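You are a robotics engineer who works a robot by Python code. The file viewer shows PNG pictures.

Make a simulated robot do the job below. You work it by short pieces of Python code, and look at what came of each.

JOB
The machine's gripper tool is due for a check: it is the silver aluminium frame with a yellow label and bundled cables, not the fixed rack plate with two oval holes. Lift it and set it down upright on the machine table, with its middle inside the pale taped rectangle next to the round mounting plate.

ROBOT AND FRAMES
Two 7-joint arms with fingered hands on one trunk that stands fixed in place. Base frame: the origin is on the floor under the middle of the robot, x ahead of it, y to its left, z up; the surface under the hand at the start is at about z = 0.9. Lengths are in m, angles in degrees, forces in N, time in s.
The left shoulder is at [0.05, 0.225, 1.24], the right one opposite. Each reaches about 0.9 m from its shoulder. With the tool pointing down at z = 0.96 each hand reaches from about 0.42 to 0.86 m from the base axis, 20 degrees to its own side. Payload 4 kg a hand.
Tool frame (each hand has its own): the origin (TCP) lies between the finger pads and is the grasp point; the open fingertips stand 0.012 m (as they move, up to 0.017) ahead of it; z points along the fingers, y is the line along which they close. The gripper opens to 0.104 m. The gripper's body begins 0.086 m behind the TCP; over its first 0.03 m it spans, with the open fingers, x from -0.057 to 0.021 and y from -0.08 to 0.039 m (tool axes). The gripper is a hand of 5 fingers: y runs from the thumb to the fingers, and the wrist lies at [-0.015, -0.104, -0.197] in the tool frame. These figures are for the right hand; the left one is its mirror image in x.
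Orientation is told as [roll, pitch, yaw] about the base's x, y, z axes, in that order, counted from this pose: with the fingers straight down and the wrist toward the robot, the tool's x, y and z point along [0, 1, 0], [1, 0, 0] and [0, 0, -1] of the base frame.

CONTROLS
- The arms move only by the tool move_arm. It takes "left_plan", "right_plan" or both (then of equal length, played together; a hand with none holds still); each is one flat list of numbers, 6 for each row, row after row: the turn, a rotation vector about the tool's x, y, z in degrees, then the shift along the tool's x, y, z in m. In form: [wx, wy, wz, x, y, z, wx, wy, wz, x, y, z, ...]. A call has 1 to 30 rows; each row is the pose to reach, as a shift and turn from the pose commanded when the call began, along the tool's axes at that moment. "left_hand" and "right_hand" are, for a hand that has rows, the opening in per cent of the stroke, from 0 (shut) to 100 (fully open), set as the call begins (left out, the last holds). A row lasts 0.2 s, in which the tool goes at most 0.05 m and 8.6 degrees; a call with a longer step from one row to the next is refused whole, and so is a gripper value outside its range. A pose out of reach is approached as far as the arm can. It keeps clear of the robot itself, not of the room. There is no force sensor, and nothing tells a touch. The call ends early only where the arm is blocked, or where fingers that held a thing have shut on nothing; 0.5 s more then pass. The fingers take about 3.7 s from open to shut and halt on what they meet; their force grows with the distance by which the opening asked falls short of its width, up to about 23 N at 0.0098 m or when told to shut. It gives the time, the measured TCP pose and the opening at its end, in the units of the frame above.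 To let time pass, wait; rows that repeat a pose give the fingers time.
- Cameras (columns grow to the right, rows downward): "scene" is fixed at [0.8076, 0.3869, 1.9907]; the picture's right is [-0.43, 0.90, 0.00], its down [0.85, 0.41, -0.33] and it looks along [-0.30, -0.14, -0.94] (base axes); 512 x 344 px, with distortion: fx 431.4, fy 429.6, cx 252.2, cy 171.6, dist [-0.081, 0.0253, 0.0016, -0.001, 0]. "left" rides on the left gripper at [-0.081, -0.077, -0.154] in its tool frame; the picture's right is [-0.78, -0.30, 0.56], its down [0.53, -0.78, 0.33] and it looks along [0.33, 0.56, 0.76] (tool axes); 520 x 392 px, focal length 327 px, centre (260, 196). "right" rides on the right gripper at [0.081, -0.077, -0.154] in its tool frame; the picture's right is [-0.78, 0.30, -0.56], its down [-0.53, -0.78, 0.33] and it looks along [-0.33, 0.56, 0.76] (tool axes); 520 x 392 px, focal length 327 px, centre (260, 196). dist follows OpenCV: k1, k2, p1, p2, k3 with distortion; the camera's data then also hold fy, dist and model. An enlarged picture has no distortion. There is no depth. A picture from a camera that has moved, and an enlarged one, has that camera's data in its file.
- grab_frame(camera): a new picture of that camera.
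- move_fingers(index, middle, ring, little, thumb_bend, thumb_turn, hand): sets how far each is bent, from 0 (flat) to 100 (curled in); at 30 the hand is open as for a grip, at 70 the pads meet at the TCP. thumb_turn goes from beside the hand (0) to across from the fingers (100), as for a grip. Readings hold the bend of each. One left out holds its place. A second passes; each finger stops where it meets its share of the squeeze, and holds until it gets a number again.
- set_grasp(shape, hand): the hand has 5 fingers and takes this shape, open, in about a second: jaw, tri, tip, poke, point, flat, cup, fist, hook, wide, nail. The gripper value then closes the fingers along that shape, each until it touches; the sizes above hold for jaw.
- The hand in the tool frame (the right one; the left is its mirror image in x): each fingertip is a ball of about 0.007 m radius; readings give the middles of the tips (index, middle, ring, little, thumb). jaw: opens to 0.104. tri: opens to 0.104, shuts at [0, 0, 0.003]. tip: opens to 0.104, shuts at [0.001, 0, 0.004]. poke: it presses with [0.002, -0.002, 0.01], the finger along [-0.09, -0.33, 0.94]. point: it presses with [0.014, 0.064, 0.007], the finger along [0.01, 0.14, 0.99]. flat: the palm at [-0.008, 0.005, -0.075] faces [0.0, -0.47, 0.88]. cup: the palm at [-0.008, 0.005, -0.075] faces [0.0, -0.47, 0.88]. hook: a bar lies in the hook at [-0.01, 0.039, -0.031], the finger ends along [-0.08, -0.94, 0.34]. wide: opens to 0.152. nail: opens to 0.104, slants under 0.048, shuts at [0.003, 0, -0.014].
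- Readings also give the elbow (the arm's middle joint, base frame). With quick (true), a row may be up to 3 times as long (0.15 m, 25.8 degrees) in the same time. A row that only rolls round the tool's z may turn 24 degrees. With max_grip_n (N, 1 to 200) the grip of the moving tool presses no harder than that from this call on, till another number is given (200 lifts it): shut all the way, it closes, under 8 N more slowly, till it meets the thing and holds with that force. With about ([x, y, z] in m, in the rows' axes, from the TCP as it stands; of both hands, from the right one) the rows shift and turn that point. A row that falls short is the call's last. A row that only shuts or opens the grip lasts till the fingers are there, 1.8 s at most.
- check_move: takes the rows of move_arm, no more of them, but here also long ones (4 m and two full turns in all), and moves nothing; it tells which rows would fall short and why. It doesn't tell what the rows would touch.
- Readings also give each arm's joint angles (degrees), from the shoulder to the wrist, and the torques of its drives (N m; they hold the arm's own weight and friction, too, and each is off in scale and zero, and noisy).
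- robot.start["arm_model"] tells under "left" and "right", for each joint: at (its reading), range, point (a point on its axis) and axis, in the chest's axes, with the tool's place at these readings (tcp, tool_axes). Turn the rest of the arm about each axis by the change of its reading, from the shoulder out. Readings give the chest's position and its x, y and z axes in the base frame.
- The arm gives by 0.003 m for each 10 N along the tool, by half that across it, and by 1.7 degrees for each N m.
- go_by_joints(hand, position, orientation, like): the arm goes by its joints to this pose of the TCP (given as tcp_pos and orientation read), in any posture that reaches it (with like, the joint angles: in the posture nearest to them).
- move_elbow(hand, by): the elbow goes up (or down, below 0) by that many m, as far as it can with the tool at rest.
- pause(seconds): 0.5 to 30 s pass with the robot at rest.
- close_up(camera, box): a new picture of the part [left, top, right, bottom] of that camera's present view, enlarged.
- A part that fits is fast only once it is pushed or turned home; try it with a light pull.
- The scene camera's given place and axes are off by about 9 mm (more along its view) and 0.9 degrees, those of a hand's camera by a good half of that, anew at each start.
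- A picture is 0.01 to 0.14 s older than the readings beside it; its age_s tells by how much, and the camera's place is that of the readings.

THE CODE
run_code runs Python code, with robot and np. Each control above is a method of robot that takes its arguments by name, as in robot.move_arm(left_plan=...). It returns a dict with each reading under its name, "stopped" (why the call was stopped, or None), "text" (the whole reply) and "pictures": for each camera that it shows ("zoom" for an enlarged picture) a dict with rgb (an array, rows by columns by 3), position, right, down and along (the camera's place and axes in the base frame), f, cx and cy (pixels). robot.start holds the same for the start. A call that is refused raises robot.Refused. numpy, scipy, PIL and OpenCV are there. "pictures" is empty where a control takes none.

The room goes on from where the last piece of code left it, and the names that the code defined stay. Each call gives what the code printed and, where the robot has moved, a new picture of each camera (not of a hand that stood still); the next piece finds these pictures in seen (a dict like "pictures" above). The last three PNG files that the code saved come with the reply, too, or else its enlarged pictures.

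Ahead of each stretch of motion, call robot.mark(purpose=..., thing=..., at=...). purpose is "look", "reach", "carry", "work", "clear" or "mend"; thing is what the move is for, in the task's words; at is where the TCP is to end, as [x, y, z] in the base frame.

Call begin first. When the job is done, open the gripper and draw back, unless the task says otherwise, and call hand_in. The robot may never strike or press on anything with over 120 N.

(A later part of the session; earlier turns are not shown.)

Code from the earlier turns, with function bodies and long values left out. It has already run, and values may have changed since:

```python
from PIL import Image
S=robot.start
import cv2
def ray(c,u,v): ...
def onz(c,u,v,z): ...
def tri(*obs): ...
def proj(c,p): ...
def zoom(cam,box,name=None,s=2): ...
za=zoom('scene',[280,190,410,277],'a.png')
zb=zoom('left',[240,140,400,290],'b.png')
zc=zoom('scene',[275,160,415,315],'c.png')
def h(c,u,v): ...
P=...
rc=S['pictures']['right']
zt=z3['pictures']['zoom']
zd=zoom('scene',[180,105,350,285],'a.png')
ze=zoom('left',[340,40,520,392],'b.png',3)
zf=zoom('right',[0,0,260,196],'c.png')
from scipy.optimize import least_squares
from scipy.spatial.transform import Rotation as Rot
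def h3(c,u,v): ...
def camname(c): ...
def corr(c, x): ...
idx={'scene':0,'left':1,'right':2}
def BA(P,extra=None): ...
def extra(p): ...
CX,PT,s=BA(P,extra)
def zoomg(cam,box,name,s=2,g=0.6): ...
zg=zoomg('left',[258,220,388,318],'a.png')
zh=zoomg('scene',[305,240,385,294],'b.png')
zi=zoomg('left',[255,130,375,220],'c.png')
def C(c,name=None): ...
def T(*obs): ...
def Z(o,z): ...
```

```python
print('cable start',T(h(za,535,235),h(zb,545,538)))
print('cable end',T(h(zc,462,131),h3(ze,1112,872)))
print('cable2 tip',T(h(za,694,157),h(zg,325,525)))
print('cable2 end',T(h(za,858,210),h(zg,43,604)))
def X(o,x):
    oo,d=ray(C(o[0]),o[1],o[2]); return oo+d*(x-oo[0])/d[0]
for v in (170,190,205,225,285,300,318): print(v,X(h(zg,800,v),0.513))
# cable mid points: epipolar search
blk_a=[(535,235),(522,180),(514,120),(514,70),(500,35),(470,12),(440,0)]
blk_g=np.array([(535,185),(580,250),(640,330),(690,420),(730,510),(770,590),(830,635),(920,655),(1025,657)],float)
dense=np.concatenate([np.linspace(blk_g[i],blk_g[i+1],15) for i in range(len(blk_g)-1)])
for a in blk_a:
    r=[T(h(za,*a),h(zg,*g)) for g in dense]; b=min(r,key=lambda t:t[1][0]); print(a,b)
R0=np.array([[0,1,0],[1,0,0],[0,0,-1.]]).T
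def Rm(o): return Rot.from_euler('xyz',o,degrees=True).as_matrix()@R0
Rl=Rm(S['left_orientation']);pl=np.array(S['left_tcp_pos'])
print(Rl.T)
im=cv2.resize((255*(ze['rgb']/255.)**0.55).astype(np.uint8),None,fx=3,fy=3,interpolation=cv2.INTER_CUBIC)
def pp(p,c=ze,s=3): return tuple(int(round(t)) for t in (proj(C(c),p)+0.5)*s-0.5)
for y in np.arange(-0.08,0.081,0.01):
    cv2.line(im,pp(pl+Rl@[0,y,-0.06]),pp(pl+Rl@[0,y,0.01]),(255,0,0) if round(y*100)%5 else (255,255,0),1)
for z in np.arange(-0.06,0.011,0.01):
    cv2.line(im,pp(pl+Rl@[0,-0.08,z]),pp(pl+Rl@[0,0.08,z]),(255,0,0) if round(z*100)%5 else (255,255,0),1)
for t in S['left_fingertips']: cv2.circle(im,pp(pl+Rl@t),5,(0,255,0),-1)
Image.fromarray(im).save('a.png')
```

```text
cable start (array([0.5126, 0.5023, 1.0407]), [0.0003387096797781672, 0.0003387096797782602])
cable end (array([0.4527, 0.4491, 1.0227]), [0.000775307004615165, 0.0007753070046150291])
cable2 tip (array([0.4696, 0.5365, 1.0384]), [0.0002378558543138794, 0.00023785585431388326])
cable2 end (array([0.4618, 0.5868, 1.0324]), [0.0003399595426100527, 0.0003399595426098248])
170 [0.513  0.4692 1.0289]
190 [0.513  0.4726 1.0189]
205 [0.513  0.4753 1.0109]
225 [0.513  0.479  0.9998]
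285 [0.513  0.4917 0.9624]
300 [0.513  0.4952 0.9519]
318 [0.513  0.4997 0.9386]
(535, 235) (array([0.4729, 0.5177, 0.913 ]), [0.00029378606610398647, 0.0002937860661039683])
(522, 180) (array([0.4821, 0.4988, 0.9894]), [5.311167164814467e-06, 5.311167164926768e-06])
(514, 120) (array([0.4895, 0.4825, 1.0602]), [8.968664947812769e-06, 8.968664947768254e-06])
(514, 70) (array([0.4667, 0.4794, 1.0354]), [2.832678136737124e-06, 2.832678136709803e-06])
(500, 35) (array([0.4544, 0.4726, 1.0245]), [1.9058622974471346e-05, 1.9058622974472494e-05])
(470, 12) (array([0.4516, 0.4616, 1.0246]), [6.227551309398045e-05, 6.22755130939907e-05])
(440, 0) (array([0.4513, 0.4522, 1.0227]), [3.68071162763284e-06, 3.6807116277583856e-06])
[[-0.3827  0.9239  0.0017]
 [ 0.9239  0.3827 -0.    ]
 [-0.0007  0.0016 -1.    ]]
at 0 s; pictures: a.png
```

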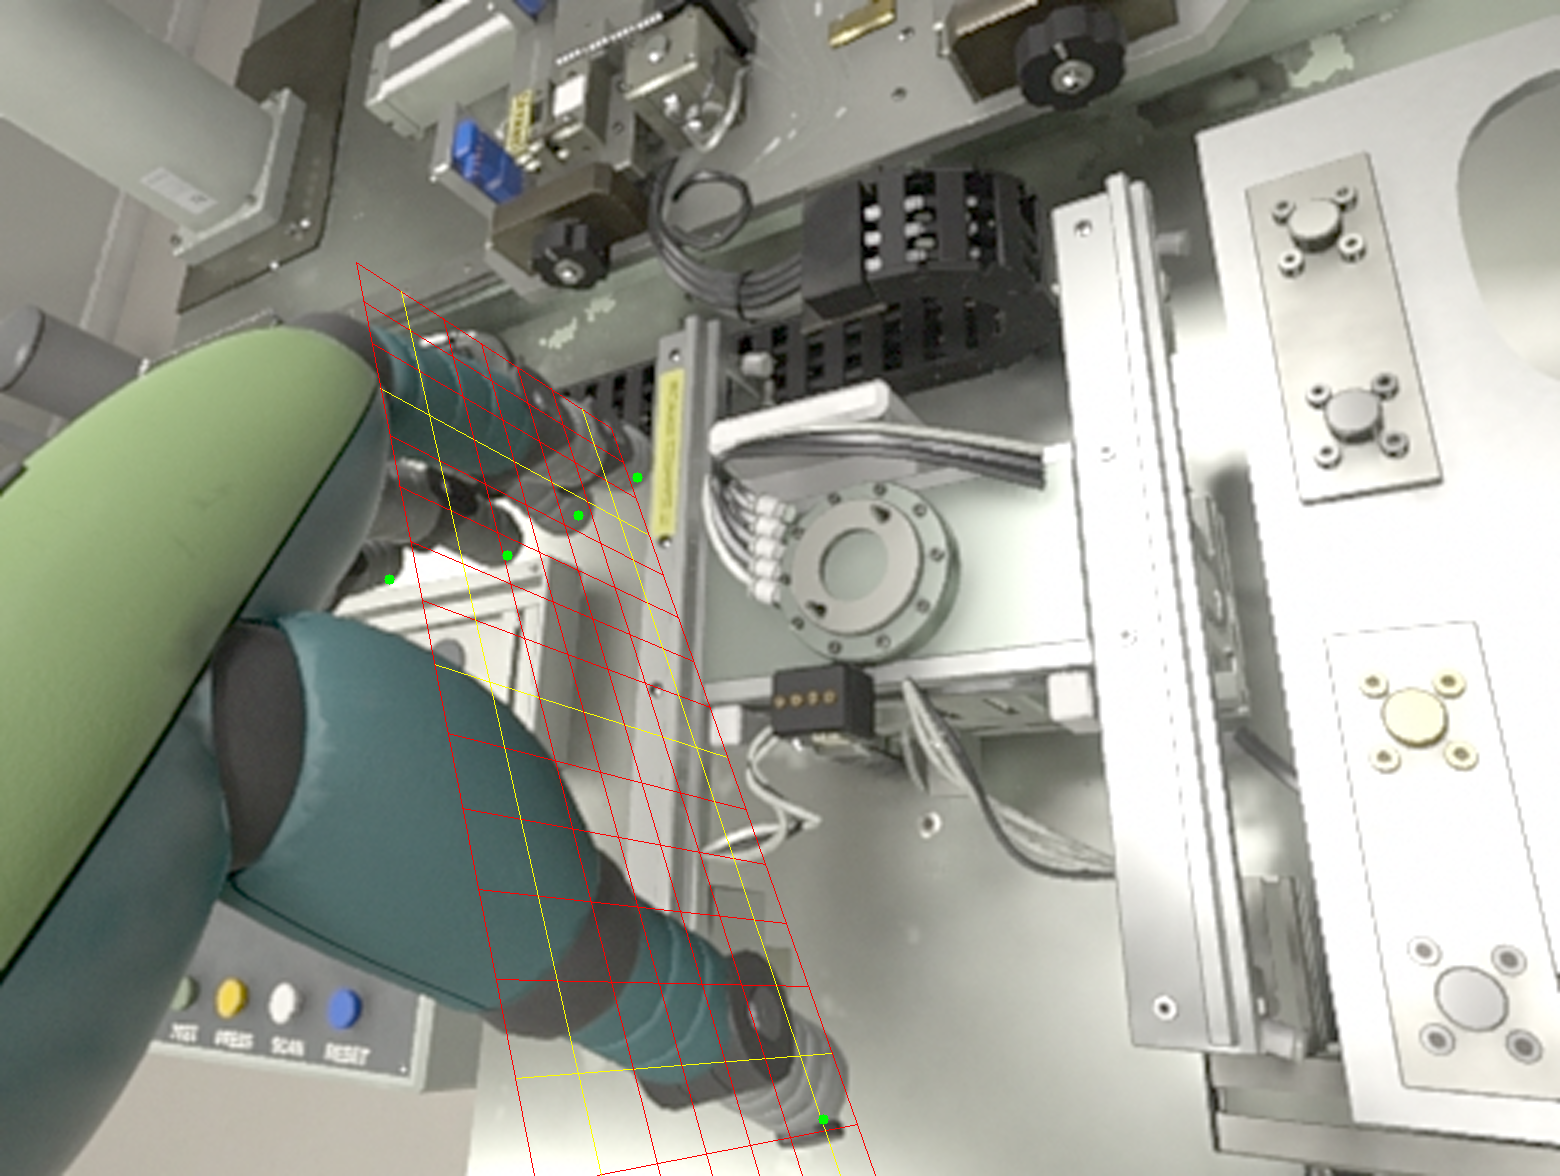

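```python
AM=S['arm_model'];chest=np.array([0,0,1.24])
def FK(side,q):
    m=AM[side];R=np.eye(3);t=np.zeros(3);pts=[]
    for i in range(7):
        a=np.array(m['axis'][i]);p=np.array(m['point'][i])
        pts.append(R@p+t+chest)
        Ri=Rot.from_rotvec(a/np.linalg.norm(a)*np.radians(q[i]-m['at'][i])).as_matrix()
        t=t+R@(p-Ri@p);R=R@Ri
    return R@np.array(m['tcp'])+t+chest,R@np.array(m['tool_axes']).T,pts
def IK(side,p,R,q0):
    lo,hi=np.array(AM[side]['range']).T
    def f(q):
        pp_,RR,_=FK(side,q)
        return np.concatenate([(pp_-p)*1000,Rot.from_matrix(RR@R.T).as_rotvec()*300,(q-q0)*0.01])
    s=least_squares(f,np.clip(q0,lo+.1,hi-.1),bounds=(lo,hi));return s.x,np.linalg.norm(s.fun[:6])
q=np.array(S['left_joint angles'])
for p,o in [((0.5,0.49,1.17),(0,0,-25)),((0.55,0.514,1.12),(0,0,-72)),((0.55,0.514,1.054),(0,0,-72)),((0.55,0.514,1.24),(0,0,-72)),((0.68,0.28,1.24),(0,0,-40)),((0.775,0.04,1.22),(0,0,-15)),((0.775,0.04,1.054),(0,0,-15)),((0.775,0.04,1.0),(0,0,-15)),((0.775,0.02,1.054),(0,0,18)),((0.74,0.04,1.054),(0,0,-72))]:
    q,e=IK('left',np.array(p),Rm(o),q);print(p,o,q.round(0),round(e,1),FK('left',q)[2][3])
for n,o in dict(f1a=(640,405),f1b=(662,428),f1edge=(652,398),cb1=(298,326),cb2=(360,375),cb3=(420,425),cb4=(480,470)).items(): print(n,Z(h(za,*o),1.046))
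# flange side height
for z in (1.035,1.037,1.04,1.046,1.048,1.05):
    print(z,[np.linalg.norm(Z(h(zi,*o),z)[:2]-PT['flange'][:2]).round(4) for o in [(708,680),(718,680),(745,700),(272,740),(540,472)]])
cmd={'left':(np.array(S['left_tcp_pos']),Rm(S['left_orientation'])),'right':(np.array(S['right_tcp_pos']),Rm(S['right_orientation']))}
Rr=cmd['right'][1];pr=cmd['right'][0]
def camat(side,p,R):
    c=S['pictures'][side];p0=np.array(S[side+'_tcp_pos']);R0_=Rm(S[side+'_orientation']);D=R@R0_.T
    d=dict(c);d['position']=p+D@(c['position']-p0)
    for k in('right','down','along'):d[k]=D@c[k]
    return d
for p,o in [((0.55,-0.25,1.12),(0,-30,75)),((0.55,-0.25,1.10),(0,-35,70)),((0.55,-0.25,1.15),(0,0,70)),((0.55,-0.25,1.1),(20,-25,60))]:
    c=camat('right',np.array(p),Rm(o));qq,e=IK('right',np.array(p),Rm(o),np.array(S['right_joint angles']))
    print(o,c['position'],qq.round(0),round(e,1),FK('right',qq)[2][3],[proj(c,t).round(0) for t in [(0.78,0.04,0.9),(0.78,0.04,1.05),(0.55,0.51,1.1),(0.68,0.28,1.1)]])
```

```text
(0.5, 0.49, 1.17) (0, 0, -25) [-17. 100.  28.  92. 112. -65. -20.] 0.0 [0.0878 0.5676 1.3038]
(0.55, 0.514, 1.12) (0, 0, -72) [-59. 119.  49.  53. 147. -86. -88.] 0.0 [0.2154 0.5228 1.3226]
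(0.55, 0.514, 1.054) (0, 0, -72) [-66. 118.  48.  55. 149. -79. -92.] 0.0 [0.218  0.5267 1.3002]
(0.55, 0.514, 1.24) (0, 0, -72) [-52. 127.  49.  40. 148. -99. -84.] 0.0 [0.233  0.4958 1.3668]
(0.68, 0.28, 1.24) (0, 0, -40) [-49. 146.  43.  60. 148. -58. -34.] 0.0 [0.2836 0.4113 1.4233]
(0.775, 0.04, 1.22) (0, 0, -15) [-66. 147.  76.  80.  87. -50.  38.] 120.4 [0.3297 0.3994 1.3593]
(0.775, 0.04, 1.054) (0, 0, -15) [-66. 147.  57.  87.  81. -33.  50.] 135.3 [0.3309 0.4016 1.3532]
(0.775, 0.04, 1.0) (0, 0, -15) [-66. 147.  52.  90.  76. -28.  56.] 151.4 [0.331  0.4025 1.3515]
(0.775, 0.02, 1.054) (0, 0, 18) [-66. 147.  60.  92.  68. -50.  88.] 173.7 [0.3308 0.4011 1.3542]
(0.74, 0.04, 1.054) (0, 0, -72) [-66. 147.  55.  81. 143. -34. -50.] 128.2 [0.331  0.4019 1.3524]
f1a [0.5473 0.547  1.046 ]
f1b [0.5507 0.5549 1.046 ]
f1edge [0.5439 0.5493 1.046 ]
cb1 [0.5685 0.4501 1.046 ]
cb2 [0.5739 0.4716 1.046 ]
cb3 [0.5797 0.4924 1.046 ]
cb4 [0.5842 0.5125 1.046 ]
1.035 [np.float64(0.0258), np.float64(0.0271), np.float64(0.0305), np.float64(0.0396), np.float64(0.0372)]
1.037 [np.float64(0.0265), np.float64(0.0278), np.float64(0.0312), np.float64(0.0384), np.float64(0.0363)]
1.04 [np.float64(0.0276), np.float64(0.0289), np.float64(0.0324), np.float64(0.0366), np.float64(0.035)]
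1.046 [np.float64(0.0299), np.float64(0.0312), np.float64(0.0349), np.float64(0.033), np.float64(0.0326)]
1.048 [np.float64(0.0307), np.float64(0.032), np.float64(0.0357), np.float64(0.0319), np.float64(0.0319)]
1.05 [np.float64(0.0315), np.float64(0.0328), np.float64(0.0366), np.float64(0.0307), np.float64(0.0312)]
(0, -30, 75) [ 0.4343 -0.368   1.2146] [ 43.  46. -13.  89. 109. -83. -50.] 0.0 [ 0.2321 -0.4733  1.0724] [array([243., 243.]), array([297., 189.]), array([182.,  11.]), array([244.,  79.])]
(0, -35, 70) [ 0.4218 -0.3647  1.1817] [ 34.  41.  -3.  93. 104. -81. -50.] 0.0 [ 0.2137 -0.4531  1.0301] [array([227., 241.]), array([279., 181.]), array([146.,   8.]), array([216.,  75.])]
(0, 0, 70) [ 0.4472 -0.2949  1.3039] [ 78.  54. -54.  91. 104. -85. -33.] 0.0 [ 0.267  -0.4982  1.2059] [array([290., 146.]), array([352., 102.]), array([ 249., -198.]), array([316., -64.])]
(20, -25, 60) [ 0.458  -0.362   1.2236] [ 46.  49. -23.  84. 114. -81. -37.] 0.0 [ 0.2338 -0.4835  1.0908] [array([280., 211.]), array([316., 142.]), array([151.,  -2.]), array([231.,  47.])]
at 0 s; pictures: none, as the robot has not moved
```

```python
def rows(side,poses):
    p0,Rc=cmd[side];out=[]
    for p,R in poses:
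        out+=list(np.degrees(Rot.from_matrix(Rc.T@R).as_rotvec()))+list(Rc.T@(np.array(p)-p0))
    return [float(v) for v in out]
def chk(side,L):
    r=robot.check_move(**{side+'_plan':rows(side,[(p,Rm(o)) for p,o in L])});print(r['text']);return r
chk('left',[((0.55,0.514,1.12),(0,0,-72)),((0.55,0.514,1.048),(0,0,-72)),((0.55,0.514,1.23),(0,0,-72)),((0.68,0.28,1.23),(0,0,-40)),((0.775,0.04,1.22),(0,0,-15)),((0.775,0.04,1.05),(0,0,-15)),((0.775,0.04,1.0),(0,0,-15))])
chk('left',[((0.565,0.505,1.12),(0,-13,5)),((0.565,0.505,1.03),(0,-13,5)),((0.565,0.505,1.21),(0,-13,5)),((0.68,0.28,1.21),(0,-13,5)),((0.79,0.03,1.21),(0,-13,5)),((0.79,0.03,1.03),(0,-13,5)),((0.79,0.03,0.98),(0,-13,5))])
chk('right',[((0.55,-0.25,1.10),(0,-35,75))])
```

```text
left hand would fall short: row 5, 6, 7 (row 5: joint 1, 2 at its end (1 is at the shoulder); short by 0.181 m and 18.0 degrees; another posture of the arm reaches the last pose)
left fingertips at the last pose, as now bent (base frame): [[0.831, 0.018, 0.999], [0.837, 0.035, 0.998], [0.842, 0.051, 1.002], [0.843, 0.066, 1.021], [0.72, 0.055, 0.999]]
left hand would fall short: row 5, 6, 7 (row 5: joint 1, 2 at its end (1 is at the shoulder); short by 0.166 m and 0.0 degrees; another posture of the arm reaches the last pose)
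left fingertips at the last pose, as now bent (base frame): [[0.849, 0.028, 0.992], [0.849, 0.045, 0.991], [0.848, 0.062, 0.995], [0.839, 0.077, 1.013], [0.735, 0.024, 0.966]]
every row is in reach
right fingertips at the last pose, as now bent (base frame): [[0.556, -0.201, 1.13], [0.573, -0.204, 1.129], [0.589, -0.21, 1.133], [0.6, -0.226, 1.147], [0.537, -0.295, 1.063]]
at 0 s; pictures: scene
```

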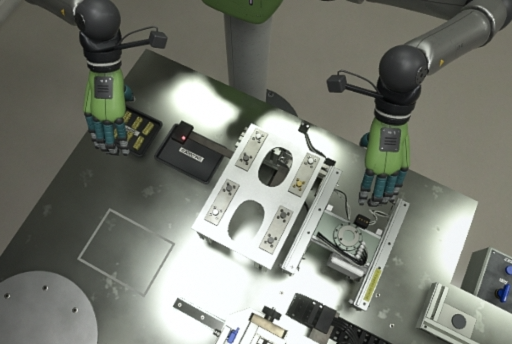

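```python
q0=np.array(S['left_joint angles'])
def interp(L,n=10):
    out=[]
    for (p,o),(p2,o2) in zip(L[:-1],L[1:]):
        for t in np.linspace(0,1,n+1)[1:]: out.append((np.array(p)*(1-t)+np.array(p2)*t,np.array(o)*(1-t)+np.array(o2)*t))
    return out
for g in ([40,60,-30,55,110,-80,-80],[70,60,-60,55,130,-80,-80],[90,60,-90,55,140,-80,-80],[110,60,-120,55,140,-80,-80]):
    qg,e=IK('left',np.array([0.55,0.514,1.13]),Rm((0,0,-72)),np.array(g,float))
    print('pre',qg.round(0),round(e,1),FK('left',qg)[2][3])
    for t in (.25,.5,.75):
        p,R,_=FK('left',q0*(1-t)+qg*t);print('   ',p,Rot.from_matrix(R@R0.T).as_euler('xyz',degrees=True).round(0))
    q=qg
    L=[((0.55,0.514,1.13),(0,0,-72)),((0.55,0.514,1.054),(0,0,-72)),((0.55,0.514,1.23),(0,0,-72)),((0.68,0.28,1.23),(0,0,-45)),((0.775,0.04,1.22),(0,0,-15)),((0.775,0.04,1.05),(0,0,-15)),((0.775,0.04,1.0),(0,0,-15))]
    for i,(p,o) in enumerate(interp(L,6)):
        q,e=IK('left',p,Rm(o),q)
        if i%6==5: print(p,o,q.round(0),round(e,1),FK('left',q)[2][3])
```

```text
pre [  74.   58.  -37.   52.   96. -108.  -74.] 0.0 [0.2441 0.5144 1.202 ]
    [0.443  0.5494 1.1856] [-1.  8. 11.]
    [0.4528 0.5747 1.1408] [ -6.  11. -12.]
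    [0.4937 0.5566 1.1148] [ -7.   6. -41.]
[0.55  0.514 1.054] [  0.   0. -72.] [  64.   59.  -36.   55.   98. -101.  -78.] 0.0 [0.2269 0.5195 1.1704]
[0.55  0.514 1.23 ] [  0.   0. -72.] [  95.   54.  -50.   42.   98. -115.  -73.] 0.0 [0.265  0.5    1.2719]
[0.68 0.28 1.23] [  0.   0. -45.] [ 92.  37. -54.  58.  87. -88. -25.] 0.0 [0.3375 0.4245 1.2608]
[0.775 0.04  1.22 ] [  0.   0. -15.] [100.   1. -66.  29.  66. -74.  13.] 0.0 [0.3934 0.2101 1.3087]
[0.775 0.04  1.05 ] [  0.   0. -15.] [ 84.   8. -71.  45.  60. -63.  22.] 0.0 [0.398  0.2528 1.2079]
[0.775 0.04  1.   ] [  0.   0. -15.] [ 80.   7. -72.  44.  58. -59.  23.] 0.0 [0.3949 0.2517 1.1832]
pre [  87.   63.  -65.   52.  113. -100.  -76.] 0.0 [0.2262 0.528  1.2393]
    [0.4407 0.5381 1.1679] [-3. 10.  8.]
    [0.4536 0.5521 1.1189] [-10.  12. -17.]
    [0.4961 0.535  1.0998] [-10.   6. -45.]
[0.55  0.514 1.054] [  0.   0. -72.] [ 78.  65. -66.  55. 115. -92. -80.] 0.0 [0.2147 0.5333 1.213 ]
[0.55  0.514 1.23 ] [  0.   0. -72.] [ 101.   56.  -66.   42.  108. -111.  -74.] 0.0 [0.2539 0.5061 1.2877]
[0.68 0.28 1.23] [  0.   0. -45.] [ 99.  40. -70.  58.  98. -82. -25.] 0.0 [0.3253 0.4365 1.2889]
[0.775 0.04  1.22 ] [  0.   0. -15.] [103.   2. -81.  29.  80. -70.  14.] 0.0 [0.39   0.2149 1.3247]
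[0.775 0.04  1.05 ] [  0.   0. -15.] [ 89.   9. -87.  45.  72. -58.  25.] 0.0 [0.3989 0.2585 1.2372]
[0.775 0.04  1.   ] [  0.   0. -15.] [ 85.   8. -88.  44.  71. -53.  26.] 0.0 [0.398  0.2567 1.2123]
pre [102.  64. -93.  52. 126. -94. -80.] 0.0 [0.2174 0.5311 1.2744]
    [0.4379 0.5272 1.1498] [-6. 13.  6.]
    [0.4541 0.5274 1.095 ] [-15.  13. -21.]
    [0.4988 0.51   1.0822] [-14.   5. -49.]
[0.55  0.514 1.054] [  0.   0. -72.] [ 94.  66. -94.  55. 129. -86. -84.] 0.0 [0.2117 0.5359 1.2494]
[0.55  0.514 1.23 ] [  0.   0. -72.] [ 112.   58.  -92.   42.  124. -105.  -77.] 0.0 [0.2399 0.5095 1.3166]
[0.68 0.28 1.23] [  0.   0. -45.] [111.  41. -96.  58. 117. -72. -28.] 0.0 [0.3077 0.4413 1.3384]
[0.775 0.04  1.22 ] [  0.   0. -15.] [ 110.    1. -106.   29.  105.  -64.   13.] 0.0 [0.3816 0.2131 1.3531]
[0.775 0.04  1.05 ] [  0.   0. -15.] [  99.    7. -113.   45.   97.  -47.   26.] 0.0 [0.3963 0.2495 1.2885]
[0.775 0.04  1.   ] [  0.   0. -15.] [  95.    6. -115.   44.   95.  -43.   28.] 0.0 [0.3991 0.2464 1.263 ]
pre [ 115.   62. -119.   52.  139.  -89.  -84.] 0.0 [0.2148 0.5268 1.308 ]
    [0.4351 0.5135 1.1298] [-9. 15.  3.]
    [0.4546 0.4961 1.0691] [-20.  13. -27.]
    [0.5014 0.4792 1.0625] [-18.   3. -53.]
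[0.55  0.514 1.054] [  0.   0. -72.] [ 108.   64. -119.   55.  141.  -81.  -89.] 0.0 [0.2144 0.5317 1.2825]
[0.55  0.514 1.23 ] [  0.   0. -72.] [ 123.   56. -117.   42.  139. -100.  -81.] 0.0 [0.2319 0.5051 1.3464]
[0.68 0.28 1.23] [  0.   0. -45.] [ 123.   38. -121.   58.  136.  -64.  -34.] 0.0 [0.2951 0.4287 1.386 ]
[0.775 0.04  1.22 ] [  0.   0. -15.] [ 115.   -2. -131.   29.  132.  -58.   10.] 0.0 [0.3716 0.1989 1.3771]
[0.775 0.04  1.05 ] [  0.   0. -15.] [ 107.    1. -139.   45.  126.  -37.   21.] 0.0 [0.389  0.2196 1.3291]
[0.775 0.04  1.   ] [  0.   0. -15.] [ 103.    1. -141.   44.  124.  -33.   22.] 0.0 [0.3948 0.2155 1.3027]
at 0 s; pictures: none, as the robot has not moved
```

```python
def show(r,side='left'):
    print('t',r['time'],'stopped',r['stopped'])
    for k in ('tcp_pos','orientation','grip_width','bend','fingertips','joint angles','joint torques','elbow'): print(' ',k,r[side+'_'+k])
robot.mark(purpose='reach',thing="the machine's gripper tool (its round flange)",at=[0.546,0.513,1.055])
r=robot.set_grasp(shape='tri',hand='left');show(r)
qg,e=IK('left',np.array([0.546,0.513,1.15]),Rm((0,0,-75)),np.array([80,58,-45,50,100,-106,-76.]))
print(qg,e)
r=robot.go_by_joints(hand='left',position=[0.546,0.513,1.15],orientation=[0,0,-75],like=[float(v) for v in qg]);show(r)
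cmd['left']=(np.array([0.546,0.513,1.15]),Rm((0,0,-75)))
r1=r
```

```text
t 0.9 stopped None
  tcp_pos [0.4572, 0.4682, 1.2133]
  orientation [0.1, 0.0, 22.5]
  grip_width 0.1021
  bend [31.0, 30.0, 92.0, 92.0, 30.0, 97.0]
  fingertips [[-0.0089, 0.0576, 0.0029], [0.0086, 0.0587, 0.0039], [0.0246, -0.0082, -0.05], [0.0367, -0.0079, -0.0559], [0.0001, -0.0585, 0.0009]]
  joint angles [2.1, 101.1, 20.2, 112.3, 81.9, -80.7, 47.6]
  joint torques [7.52, 14.22, 8.45, -1.19, -0.4, 0.5, -0.1]
  elbow [0.0652, 0.568, 1.3146]
[  80.6663   58.4791  -45.3433   50.5384  100.6472 -109.591   -75.9254] 7.492366312689144e-05
t 4.2 stopped None
  tcp_pos [0.5447, 0.5123, 1.15]
  orientation [-0.3, 0.1, -75.0]
  grip_width 0.1021
  bend [31.0, 30.0, 95.0, 96.0, 30.0, 97.0]
  fingertips [[-0.0089, 0.0576, 0.0029], [0.0086, 0.0587, 0.0039], [0.0255, -0.0074, -0.0552], [0.0365, -0.0094, -0.062], [0.001, -0.0604, 0.0019]]
  joint angles [81.9, 58.7, -47.8, 50.2, 102.0, -109.2, -76.0]
  joint torques [15.1, 1.87, 6.55, 3.7, 0.67, 0.08, -0.04]
  elbow [0.2408, 0.5165, 1.2282]
at 4 s; pictures: scene, left
```

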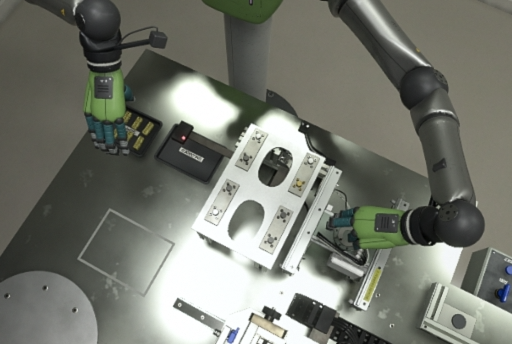

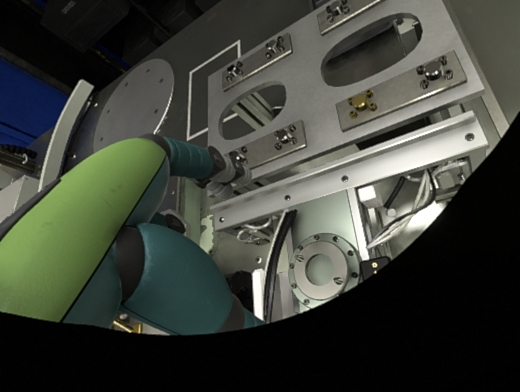

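```python
def camdist(q):
    p,R,pts=FK('left',q);c=p+R@np.array([-0.081,-0.077,-0.154])
    a,b=pts[4],pts[5];d=(b-a)/np.linalg.norm(b-a);v=c-a
    return np.linalg.norm(v-d*(v@d)).round(3),(v@d).round(3)
q1=np.array(r1['left_joint angles']);print(camdist(q0),camdist(q1))
for g in ([82,58,-48,50,102,-109,-76],[87,63,-65,52,113,-100,-76],[102,64,-93,52,126,-94,-80],[115,62,-119,52,139,-89,-84],[125,58,-135,52,148,-86,-88]):
    for z,yw in ((1.15,-75),(1.09,-75),(1.054,-75),(1.2,-75),(1.2,-60)):
        q,e=IK('left',np.array([0.546,0.513,z]),Rm((0,0,yw)),np.array(g,float));print(z,yw,q.round(0),FK('left',q)[2][3],camdist(q))
    print()
zl=zoomg('left',[260,200,400,305],'a.png',2,0.7)
zm=zoomg('left',[200,90,500,316],'b.png',3,0.7)
zn=zoomg('scene',[310,130,500,290],'c.png',2,0.7)
```

```text
(np.float64(0.078), np.float64(0.3)) (np.float64(0.026), np.float64(0.119))
1.15 -75 [  82.   59.  -48.   51.  102. -109.  -76.] [0.243  0.5173 1.2254] (np.float64(0.026), np.float64(0.119))
1.09 -75 [  73.   61.  -48.   54.  104. -103.  -79.] [0.2285 0.5241 1.2003] (np.float64(0.033), np.float64(0.121))
1.054 -75 [ 69.  62. -48.  54. 105. -99. -81.] [0.2224 0.5256 1.1874] (np.float64(0.037), np.float64(0.122))
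1.2 -75 [  90.   56.  -49.   46.  100. -114.  -75.] [0.2578 0.5071 1.2521] (np.float64(0.023), np.float64(0.118))
1.2 -60 [  85.   62.  -46.   56.  100. -105.  -59.] [0.2294 0.5262 1.2385] (np.float64(0.054), np.float64(0.13))

1.15 -75 [  90.   62.  -65.   51.  112. -104.  -78.] [0.2325 0.5242 1.2474] (np.float64(0.031), np.float64(0.12))
1.09 -75 [ 82.  64. -66.  54. 114. -98. -81.] [0.2206 0.5308 1.2249] (np.float64(0.04), np.float64(0.123))
1.054 -75 [ 78.  64. -66.  54. 115. -94. -83.] [0.2164 0.5324 1.2129] (np.float64(0.045), np.float64(0.125))
1.2 -75 [  97.   59.  -65.   46.  110. -109.  -76.] [0.246  0.5139 1.2711] (np.float64(0.025), np.float64(0.119))
1.2 -60 [  94.   64.  -64.   56.  109. -100.  -60.] [0.2159 0.5331 1.2607] (np.float64(0.057), np.float64(0.132))

1.15 -75 [104.  63. -93.  51. 126. -98. -81.] [0.2223 0.5275 1.2817] (np.float64(0.039), np.float64(0.123))
1.09 -75 [ 98.  65. -94.  54. 128. -91. -84.] [0.2148 0.5337 1.2607] (np.float64(0.049), np.float64(0.127))
1.054 -75 [ 94.  65. -94.  54. 129. -88. -87.] [0.2134 0.535  1.2492] (np.float64(0.055), np.float64(0.13))
1.2 -75 [ 109.   60.  -92.   46.  125. -103.  -80.] [0.2331 0.5174 1.3025] (np.float64(0.031), np.float64(0.12))
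1.2 -60 [110.  66. -92.  56. 122. -93. -63.] [0.2014 0.5364 1.2949] (np.float64(0.061), np.float64(0.134))

1.15 -75 [ 117.   61. -118.   51.  139.  -93.  -86.] [0.2183 0.5232 1.315 ] (np.float64(0.046), np.float64(0.126))
1.09 -75 [ 111.   63. -119.   54.  140.  -87.  -89.] [0.2149 0.5295 1.2942] (np.float64(0.057), np.float64(0.132))
1.054 -75 [ 108.   64. -119.   54.  141.  -83.  -91.] [0.216  0.5309 1.2823] (np.float64(0.062), np.float64(0.135))
1.2 -75 [ 121.   58. -118.   46.  139.  -98.  -84.] [0.2263 0.513  1.334 ] (np.float64(0.037), np.float64(0.122))
1.2 -60 [ 125.   64. -119.   56.  135.  -88.  -68.] [0.1928 0.5323 1.3298] (np.float64(0.064), np.float64(0.136))

1.15 -75 [ 124.   58. -135.   51.  149.  -90.  -90.] [0.2191 0.5158 1.3386] (np.float64(0.051), np.float64(0.128))
1.09 -75 [ 119.   60. -135.   54.  150.  -84.  -93.] [0.2183 0.5225 1.3177] (np.float64(0.062), np.float64(0.135))
1.054 -75 [ 115.   61. -135.   54.  151.  -81.  -95.] [0.221  0.524  1.3051] (np.float64(0.067), np.float64(0.139))
1.2 -75 [ 127.   56. -134.   46.  150.  -96.  -88.] [0.2252 0.5055 1.3561] (np.float64(0.041), np.float64(0.124))
1.2 -60 [ 134.   61. -137.   56.  145.  -84.  -72.] [0.1903 0.5241 1.3573] (np.float64(0.066), np.float64(0.138))
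at 4 s; pictures: a.png, b.png, c.png
```

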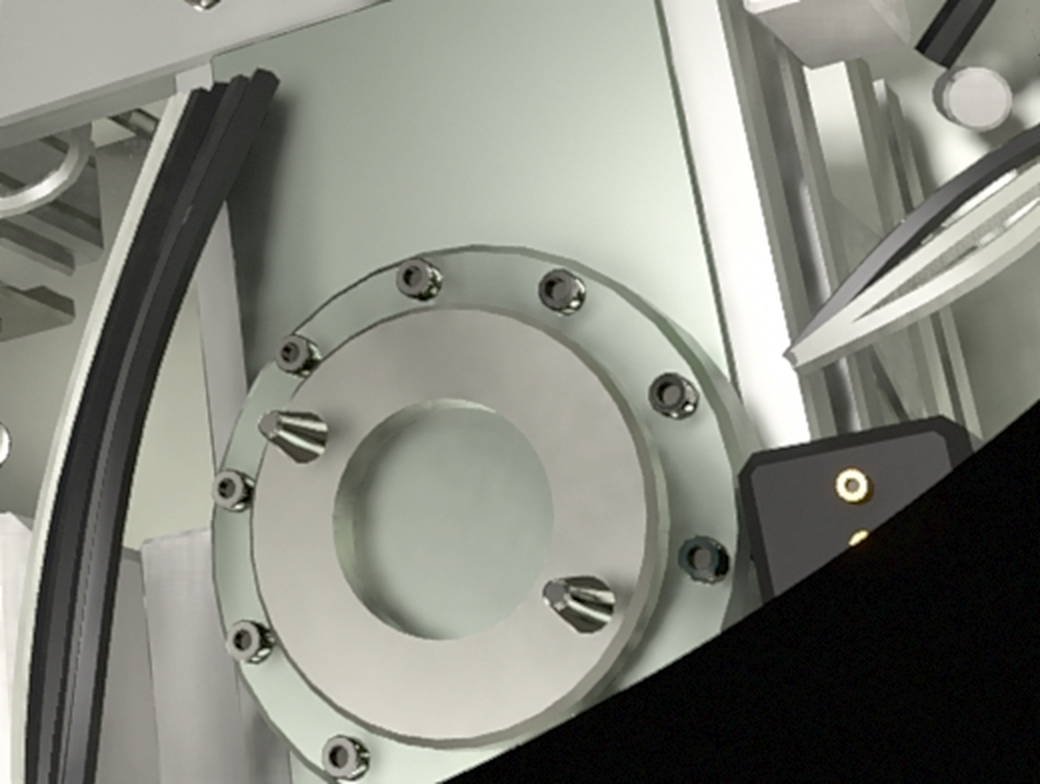

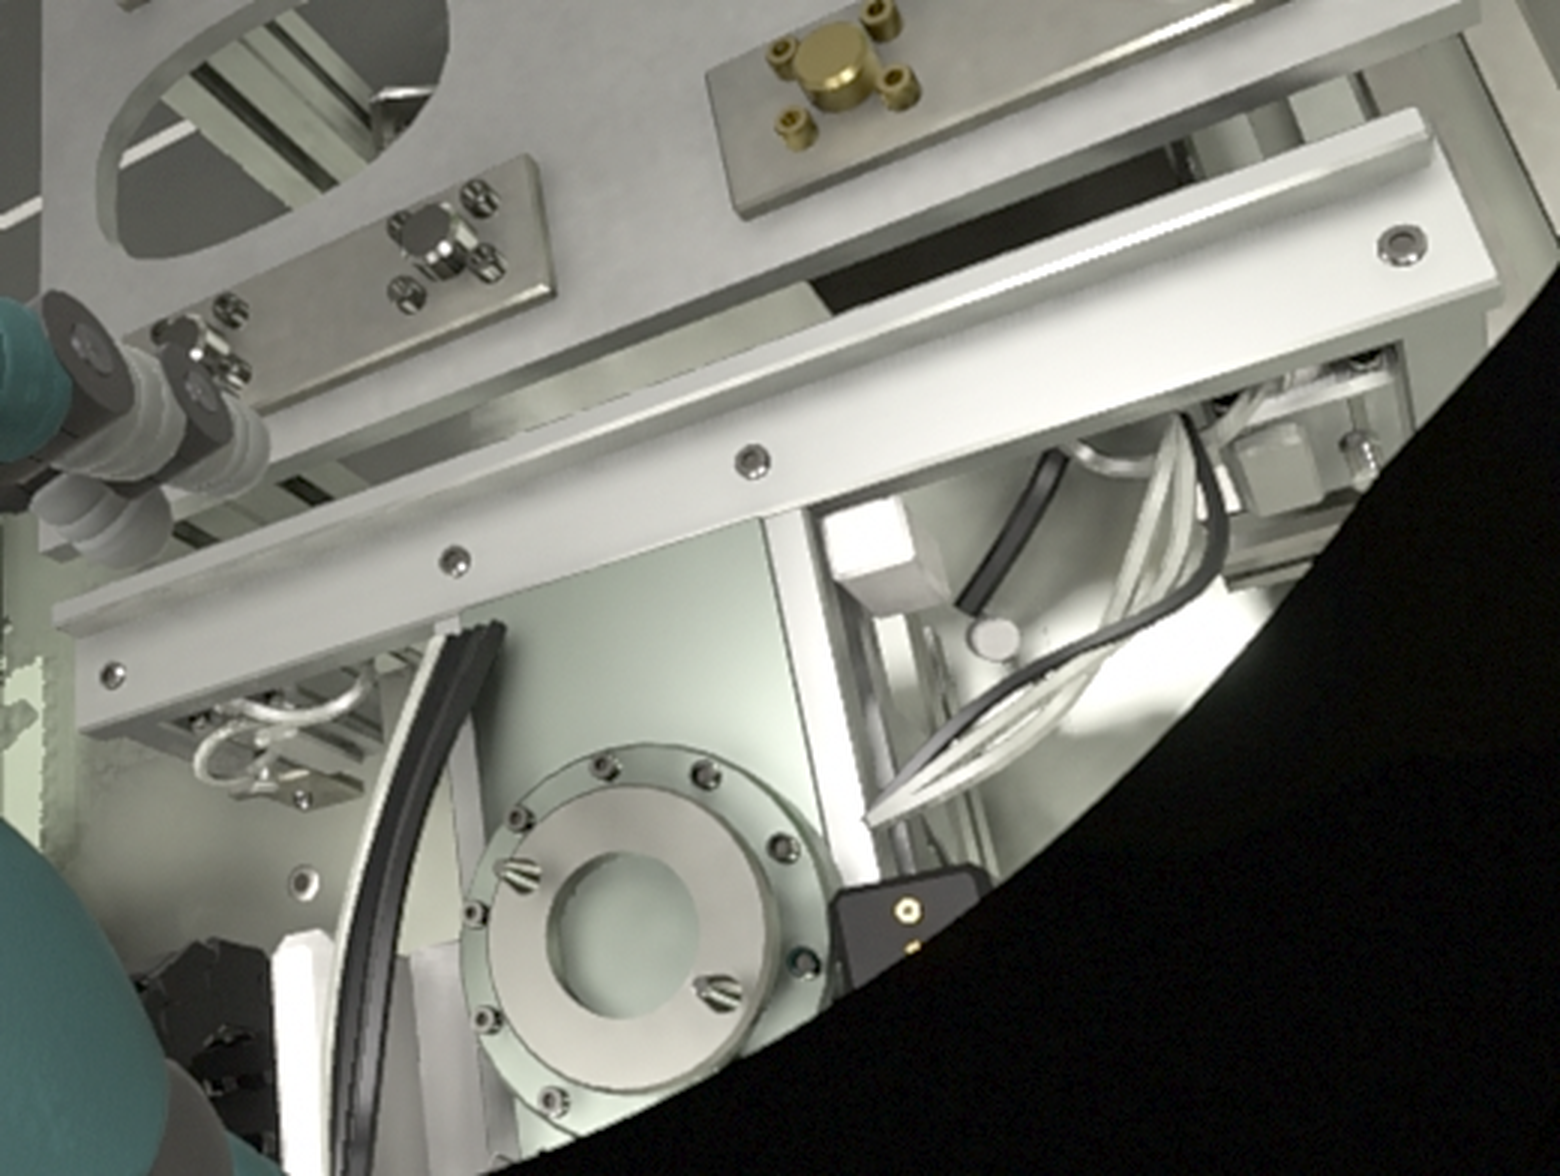

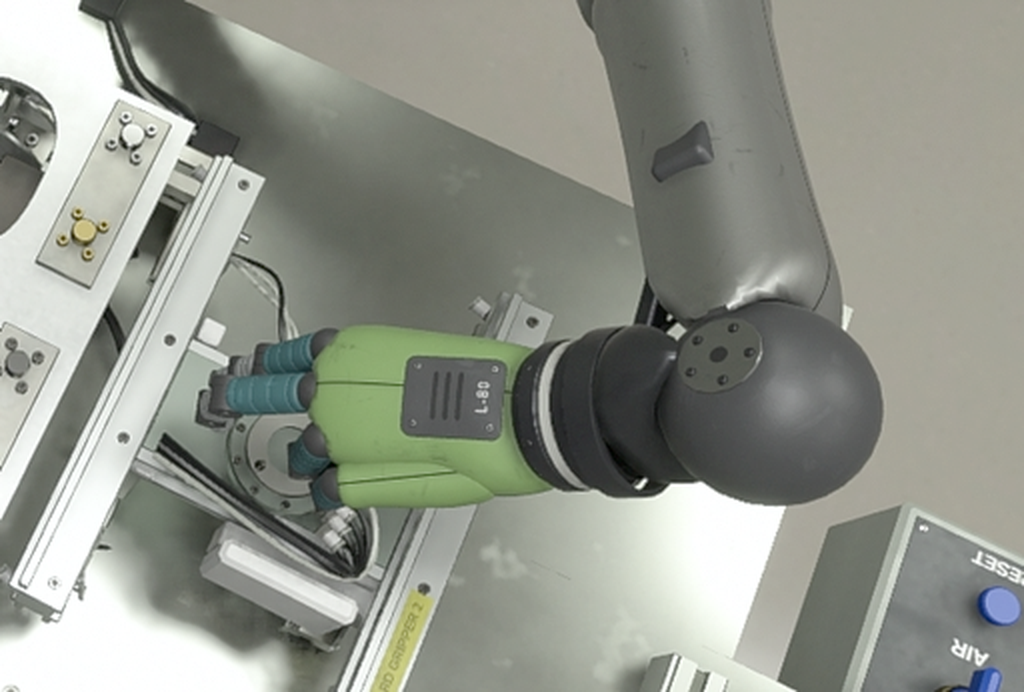

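```python
L1=seen['left']
for k,o in dict(rR_s1=(1402,243),rR_s2=(751,461),rR_s3=(454,559),rR_s4=(112,674),pinL3=(828,52),pinL2=(427,228),blockR=(868,537)).items(): P[k].append(h3(zm,*o))
for k,o in dict(flange=(443,518),c1=(852,485),fs_a=(667,394),fs_b=(243,639)).items(): P[k].append(h(zl,*o))
P['plNR']=[h(za,343,171),h(zg,962,90),h3(zm,761,519)]
P['plFR']=[h(za,259,353),h(zi,1026,413),h3(zm,459,608)]
P['fs_a'][1]=h(zg,470,95);P['fs_b'][1]=h(zi,410,514)
P['fs_c']=[h(za,596,292),h(zg,355,109),h(zl,700,557)]
P['fs_d']=[h(za,440,316),h(zi,676,659),h(zl,413,278)]
P['fs_e']=[h(za,435,376),h(zi,632,544),h(zl,292,353)]
P['fs_f']=[h(za,465,430),h(zi,529,491),h(zl,230,489)]
CX,PT,s=BA(P,extra)
print(np.degrees(CX[:,:3]),CX[:,3:],s.cost)
for k,v in PT.items(): print(k,v)
def circ(pts):
    pts=np.array(pts)[:,:2];s=least_squares(lambda x:np.linalg.norm(pts-x[:2],axis=1)-x[2],[.55,.51,.03]);return s.x,np.abs(s.fun).max().round(4)
rim=[(213,540),(250,385),(340,295),(470,245),(600,280),(700,380),(738,520),(720,630),(245,700)]
rim2=[(708,680),(690,580),(620,500),(540,472),(440,490),(272,740)]
for z in (1.044,1.046,1.048,1.05): print(z,circ([Z(h(zl,*o),z) for o in rim]),circ([Z(h(zi,*o),z) for o in rim2]))
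ring=[(252,540),(330,355),(460,308),(590,375),(647,520),(590,680),(450,738),(300,660)]
print(circ([Z(h(zl,*o),PT['flange'][2]) for o in ring]))
```

```text
[[ 0.0456  0.5675 -0.1867]
 [ 0.2101 -0.2108  0.0829]
 [-0.1056 -0.1965 -0.422 ]] [[ 0.0037 -0.003   0.0138]
 [ 0.0041  0.0005 -0.0026]
 [-0.0021 -0.0005 -0.0072]] 29.300831246394985
rR_s2 [0.513  0.428  1.0458]
rR_s3 [0.5723 0.4264 1.0458]
rL_s2 [0.5181 0.5971 1.0448]
rL_s3 [0.5772 0.5954 1.0452]
rL_s4 [0.6612 0.5926 1.0455]
rR_s1 [0.4141 0.4309 1.0458]
rR_s4 [0.656  0.4238 1.0457]
flange [0.5448 0.5064 1.0609]
c1 [0.5006 0.5137 1.0661]
c4 [0.5011 0.5315 1.0661]
blockR [0.4984 0.4466 1.042 ]
blockL [0.5019 0.5681 1.0416]
ductR [0.6057 0.4951 1.0605]
ductL [0.6077 0.5638 1.058 ]
fs_a [0.5185 0.4987 1.0589]
fs_b [0.5716 0.5141 1.059 ]
rack_fr [0.6743 0.1887 1.0431]
pinR1 [0.6212 0.2231 1.0576]
pinR2 [0.559  0.2248 1.0567]
rack_fl [0.68   0.3853 1.0431]
pinL1 [0.6251 0.3583 1.0571]
pinL2 [0.5626 0.36   1.0575]
pinL3 [0.4805 0.3627 1.0574]
pinL4 [0.4185 0.3645 1.0572]
t1 [ 0.7026 -0.0528  0.9079]
t2 [0.7084 0.143  0.9078]
t3 [0.855  0.1391 0.9087]
t4 [ 0.8491 -0.0571  0.9083]
plNR [0.5136 0.4391 1.0457]
plFR [0.5722 0.4372 1.0461]
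fs_c [0.5189 0.5157 1.0587]
fs_d [0.5442 0.4788 1.059 ]
fs_e [0.5605 0.4835 1.059 ]
fs_f [0.5709 0.4971 1.0588]
1.044 (array([0.5502, 0.5034, 0.0325]), np.float64(0.0007)) (array([0.5503, 0.5121, 0.0318]), np.float64(0.0002))
1.046 (array([0.5494, 0.5039, 0.0323]), np.float64(0.0007)) (array([0.5495, 0.5111, 0.0316]), np.float64(0.0002))
1.048 (array([0.5486, 0.5044, 0.032 ]), np.float64(0.0007)) (array([0.5486, 0.5102, 0.0314]), np.float64(0.0002))
1.05 (array([0.5478, 0.5049, 0.0318]), np.float64(0.0006)) (array([0.5478, 0.5092, 0.0312]), np.float64(0.0002))
(array([0.545 , 0.5064, 0.0228]), np.float64(0.0006))
at 4 s; pictures: none, as the robot has not moved
```

```python
from scipy.spatial.transform import Slerp
def line(side,p,R,n,ease=True):
    p0,Rc=cmd[side];sl=Slerp([0,1],Rot.from_matrix([Rc,R]));t=np.arange(1,n+1)/n
    if ease: t=0.5*t+0.5*(3*t**2-2*t**3)
    return [(p0+(np.array(p)-p0)*a,sl(min(a,1)).as_matrix()) for a in t]
def go(left=None,right=None,**kw):
    a={}
    if left: a['left_plan']=rows('left',left)
    if right: a['right_plan']=rows('right',right)
    r=robot.move_arm(**a,**kw)
    for s_,pl_ in (('left',left),('right',right)):
        if pl_:
            cmd[s_]=(np.array(pl_[-1][0]),pl_[-1][1]) if r['stopped'] is None else (np.array(r[s_+'_tcp_pos']),Rm(r[s_+'_orientation']))
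            show(r,s_)
    if r['stopped']: print(r['text'])
    return r
robot.mark(purpose='reach',thing="the machine's gripper tool (its round flange)",at=[0.546,0.509,1.06])
r=robot.move_elbow(hand='left',by=0.09);show(r)
r2=go(left=line('left',(0.546,0.509,1.092),Rm((0,0,-72)),11),right=line('right',(0.55,-0.25,1.10),Rm((0,-35,75)),11),left_hand=78)
print(camdist(np.array(r2['left_joint angles'])))
zo=zoomg('left',[170,120,400,392],'a.png',3,0.7)
zp=zoomg('scene',[300,190,410,270],'b.png',2,0.7)
```

```text
t 6.2 stopped None
  tcp_pos [0.5449, 0.5124, 1.1502]
  orientation [0.2, 0.1, -75.0]
  grip_width 0.1021
  bend [31.0, 30.0, 95.0, 96.0, 30.0, 97.0]
  fingertips [[-0.0089, 0.0576, 0.0029], [0.0086, 0.0587, 0.0039], [0.0255, -0.0074, -0.0552], [0.0365, -0.0094, -0.062], [0.001, -0.0604, 0.0019]]
  joint angles [115.5, 61.6, -114.9, 50.7, 137.4, -93.4, -85.0]
  joint torques [14.27, -6.56, 7.56, -0.48, 0.71, 0.05, -0.03]
  elbow [0.22, 0.5253, 1.3105]
t 8.7 stopped None
  tcp_pos [0.546, 0.5089, 1.0934]
  orientation [0.0, 0.2, -71.8]
  grip_width 0.0814
  bend [39.0, 39.0, 95.0, 96.0, 39.0, 98.0]
  fingertips [[-0.0092, 0.0487, 0.0044], [0.0088, 0.0479, 0.0035], [0.025, -0.0072, -0.0561], [0.0365, -0.0094, -0.062], [-0.0003, -0.0475, 0.0029]]
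  joint angles [111.3, 65.0, -116.3, 57.0, 137.8, -84.5, -84.1]
  joint torques [14.78, -6.08, 7.83, -0.42, 0.78, 0.04, -0.07]
  elbow [0.2051, 0.532, 1.2913]
t 8.7 stopped None
  tcp_pos [0.5473, -0.2527, 1.1006]
  orientation [0.1, -35.2, 74.6]
  grip_width 0.1037
  bend [30.0, 30.0, 30.0, 30.0, 30.0, 97.0]
  fingertips [[0.0051, 0.0582, 0.0028], [-0.0112, 0.059, 0.0039], [-0.0276, 0.059, 0.0], [-0.0428, 0.0569, -0.0186], [-0.0006, -0.0591, 0.0021]]
  joint angles [52.7, 63.0, -44.6, 89.1, 137.1, -62.8, -67.5]
  joint torques [13.72, 7.85, 7.81, 2.35, 0.78, 0.37, 0.3]
  elbow [0.1966, -0.5334, 1.1472]
(np.float64(0.06), np.float64(0.134))
at 9 s; pictures: scene, right, left, a.png, b.png
```

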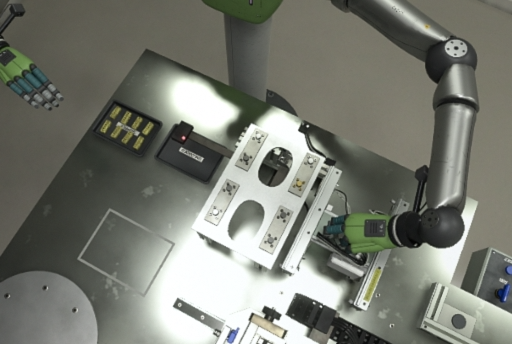

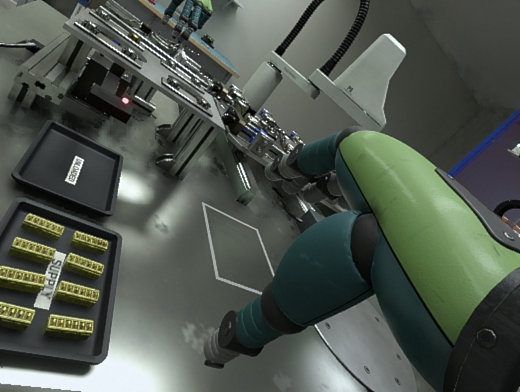

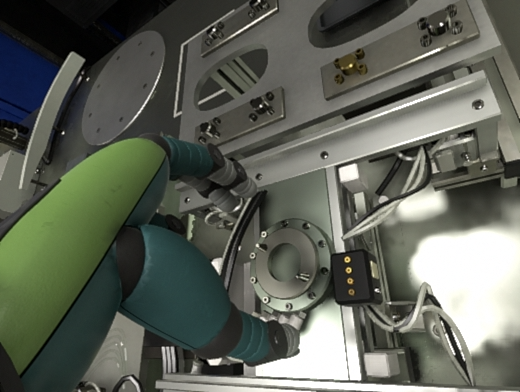

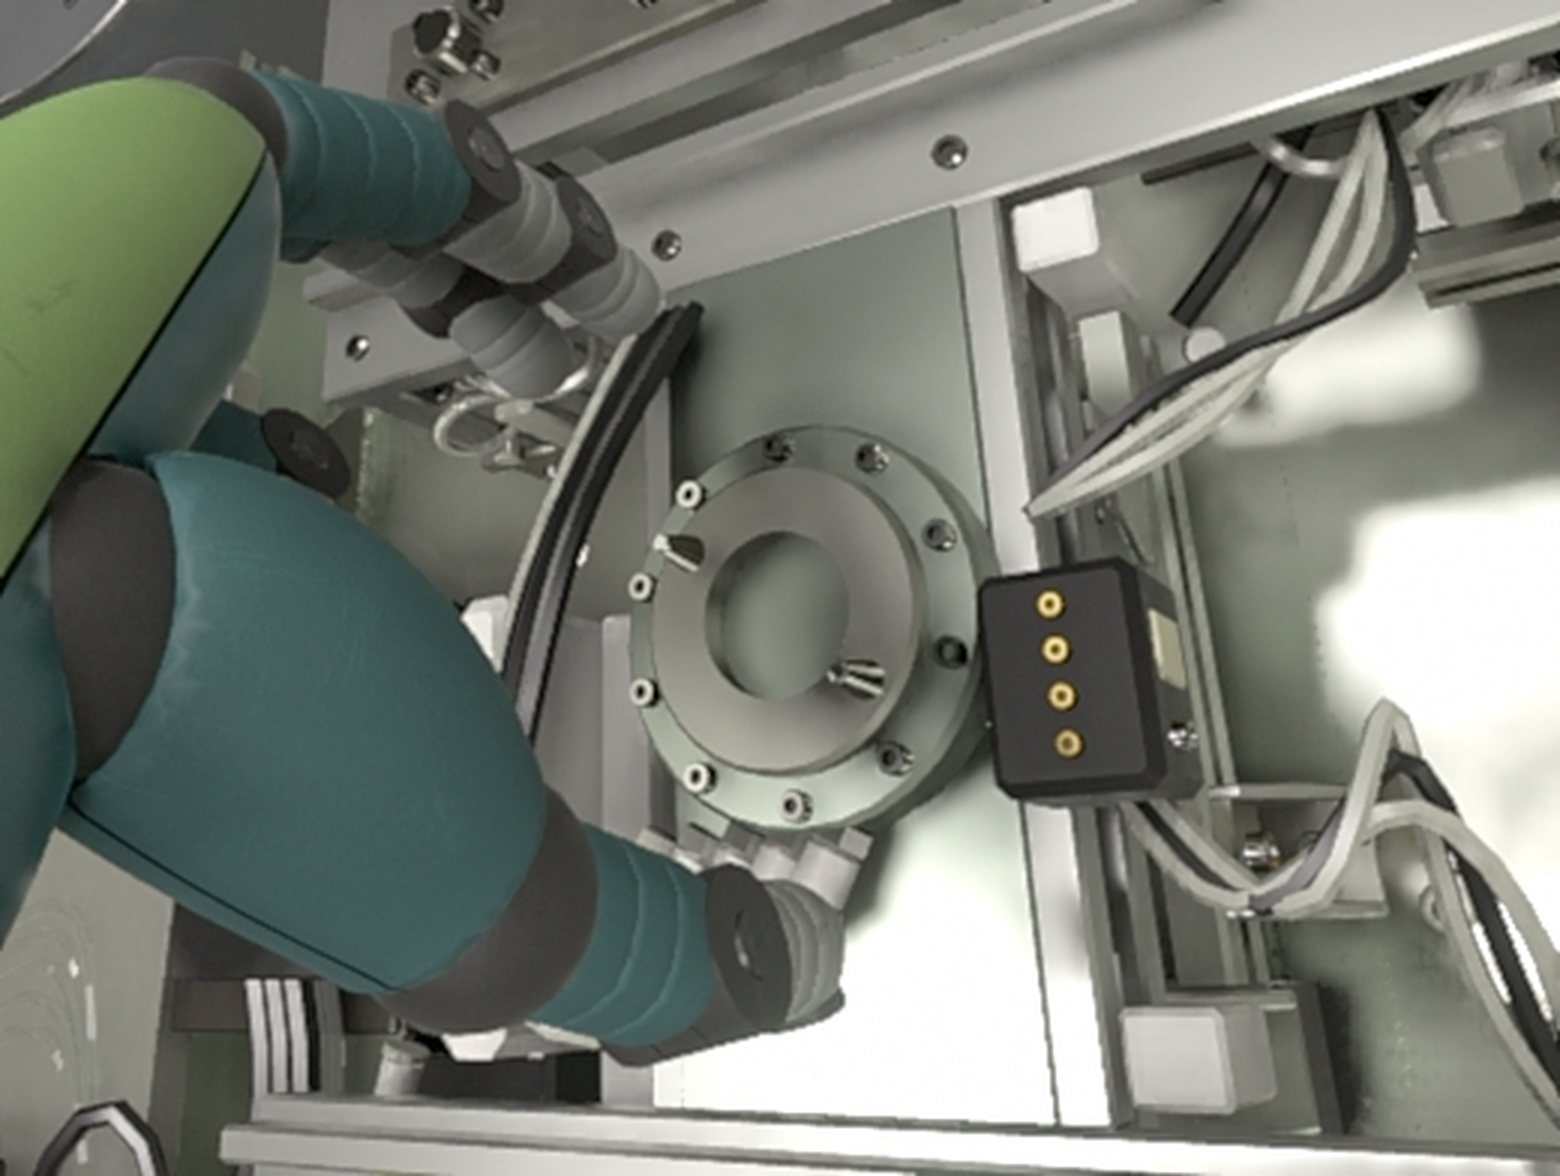

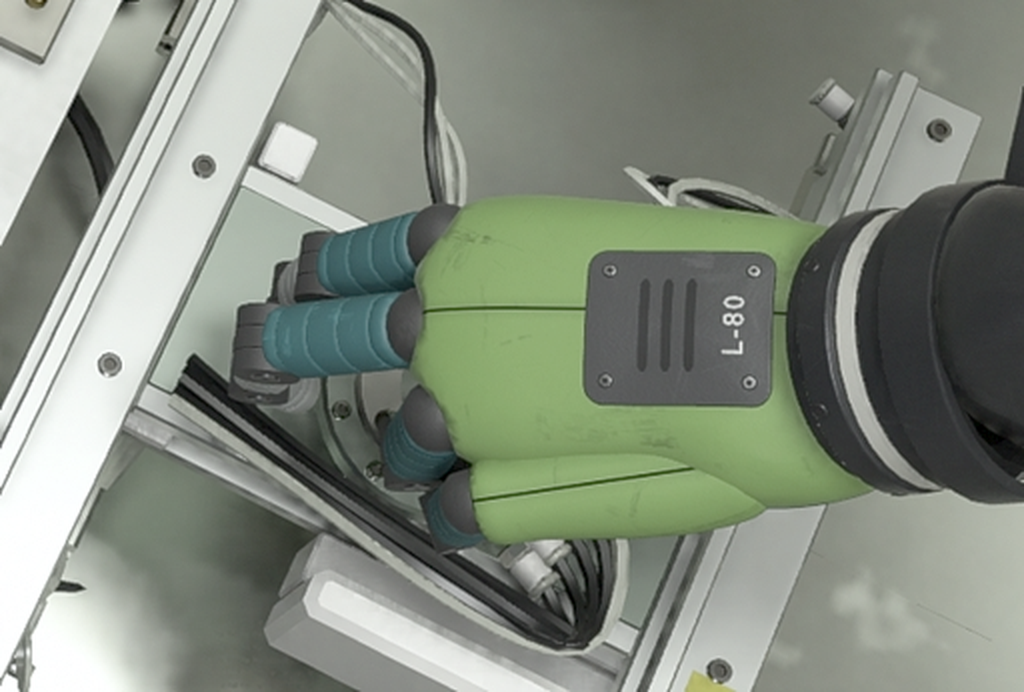

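```python
L2=seen['left'];R2=seen['right'];R2['name']='right'
zq=zoomg('right',[135,0,225,68],'a.png',2,0.6);zq['name']='right'
zr=zoomg('right',[130,50,290,300],'b.png',3,0.6);zr['name']='right'
zs=zoomg('left',[160,0,520,200],'c.png',3,0.7)
```

```text
at 9 s; pictures: a.png, b.png, c.png
```

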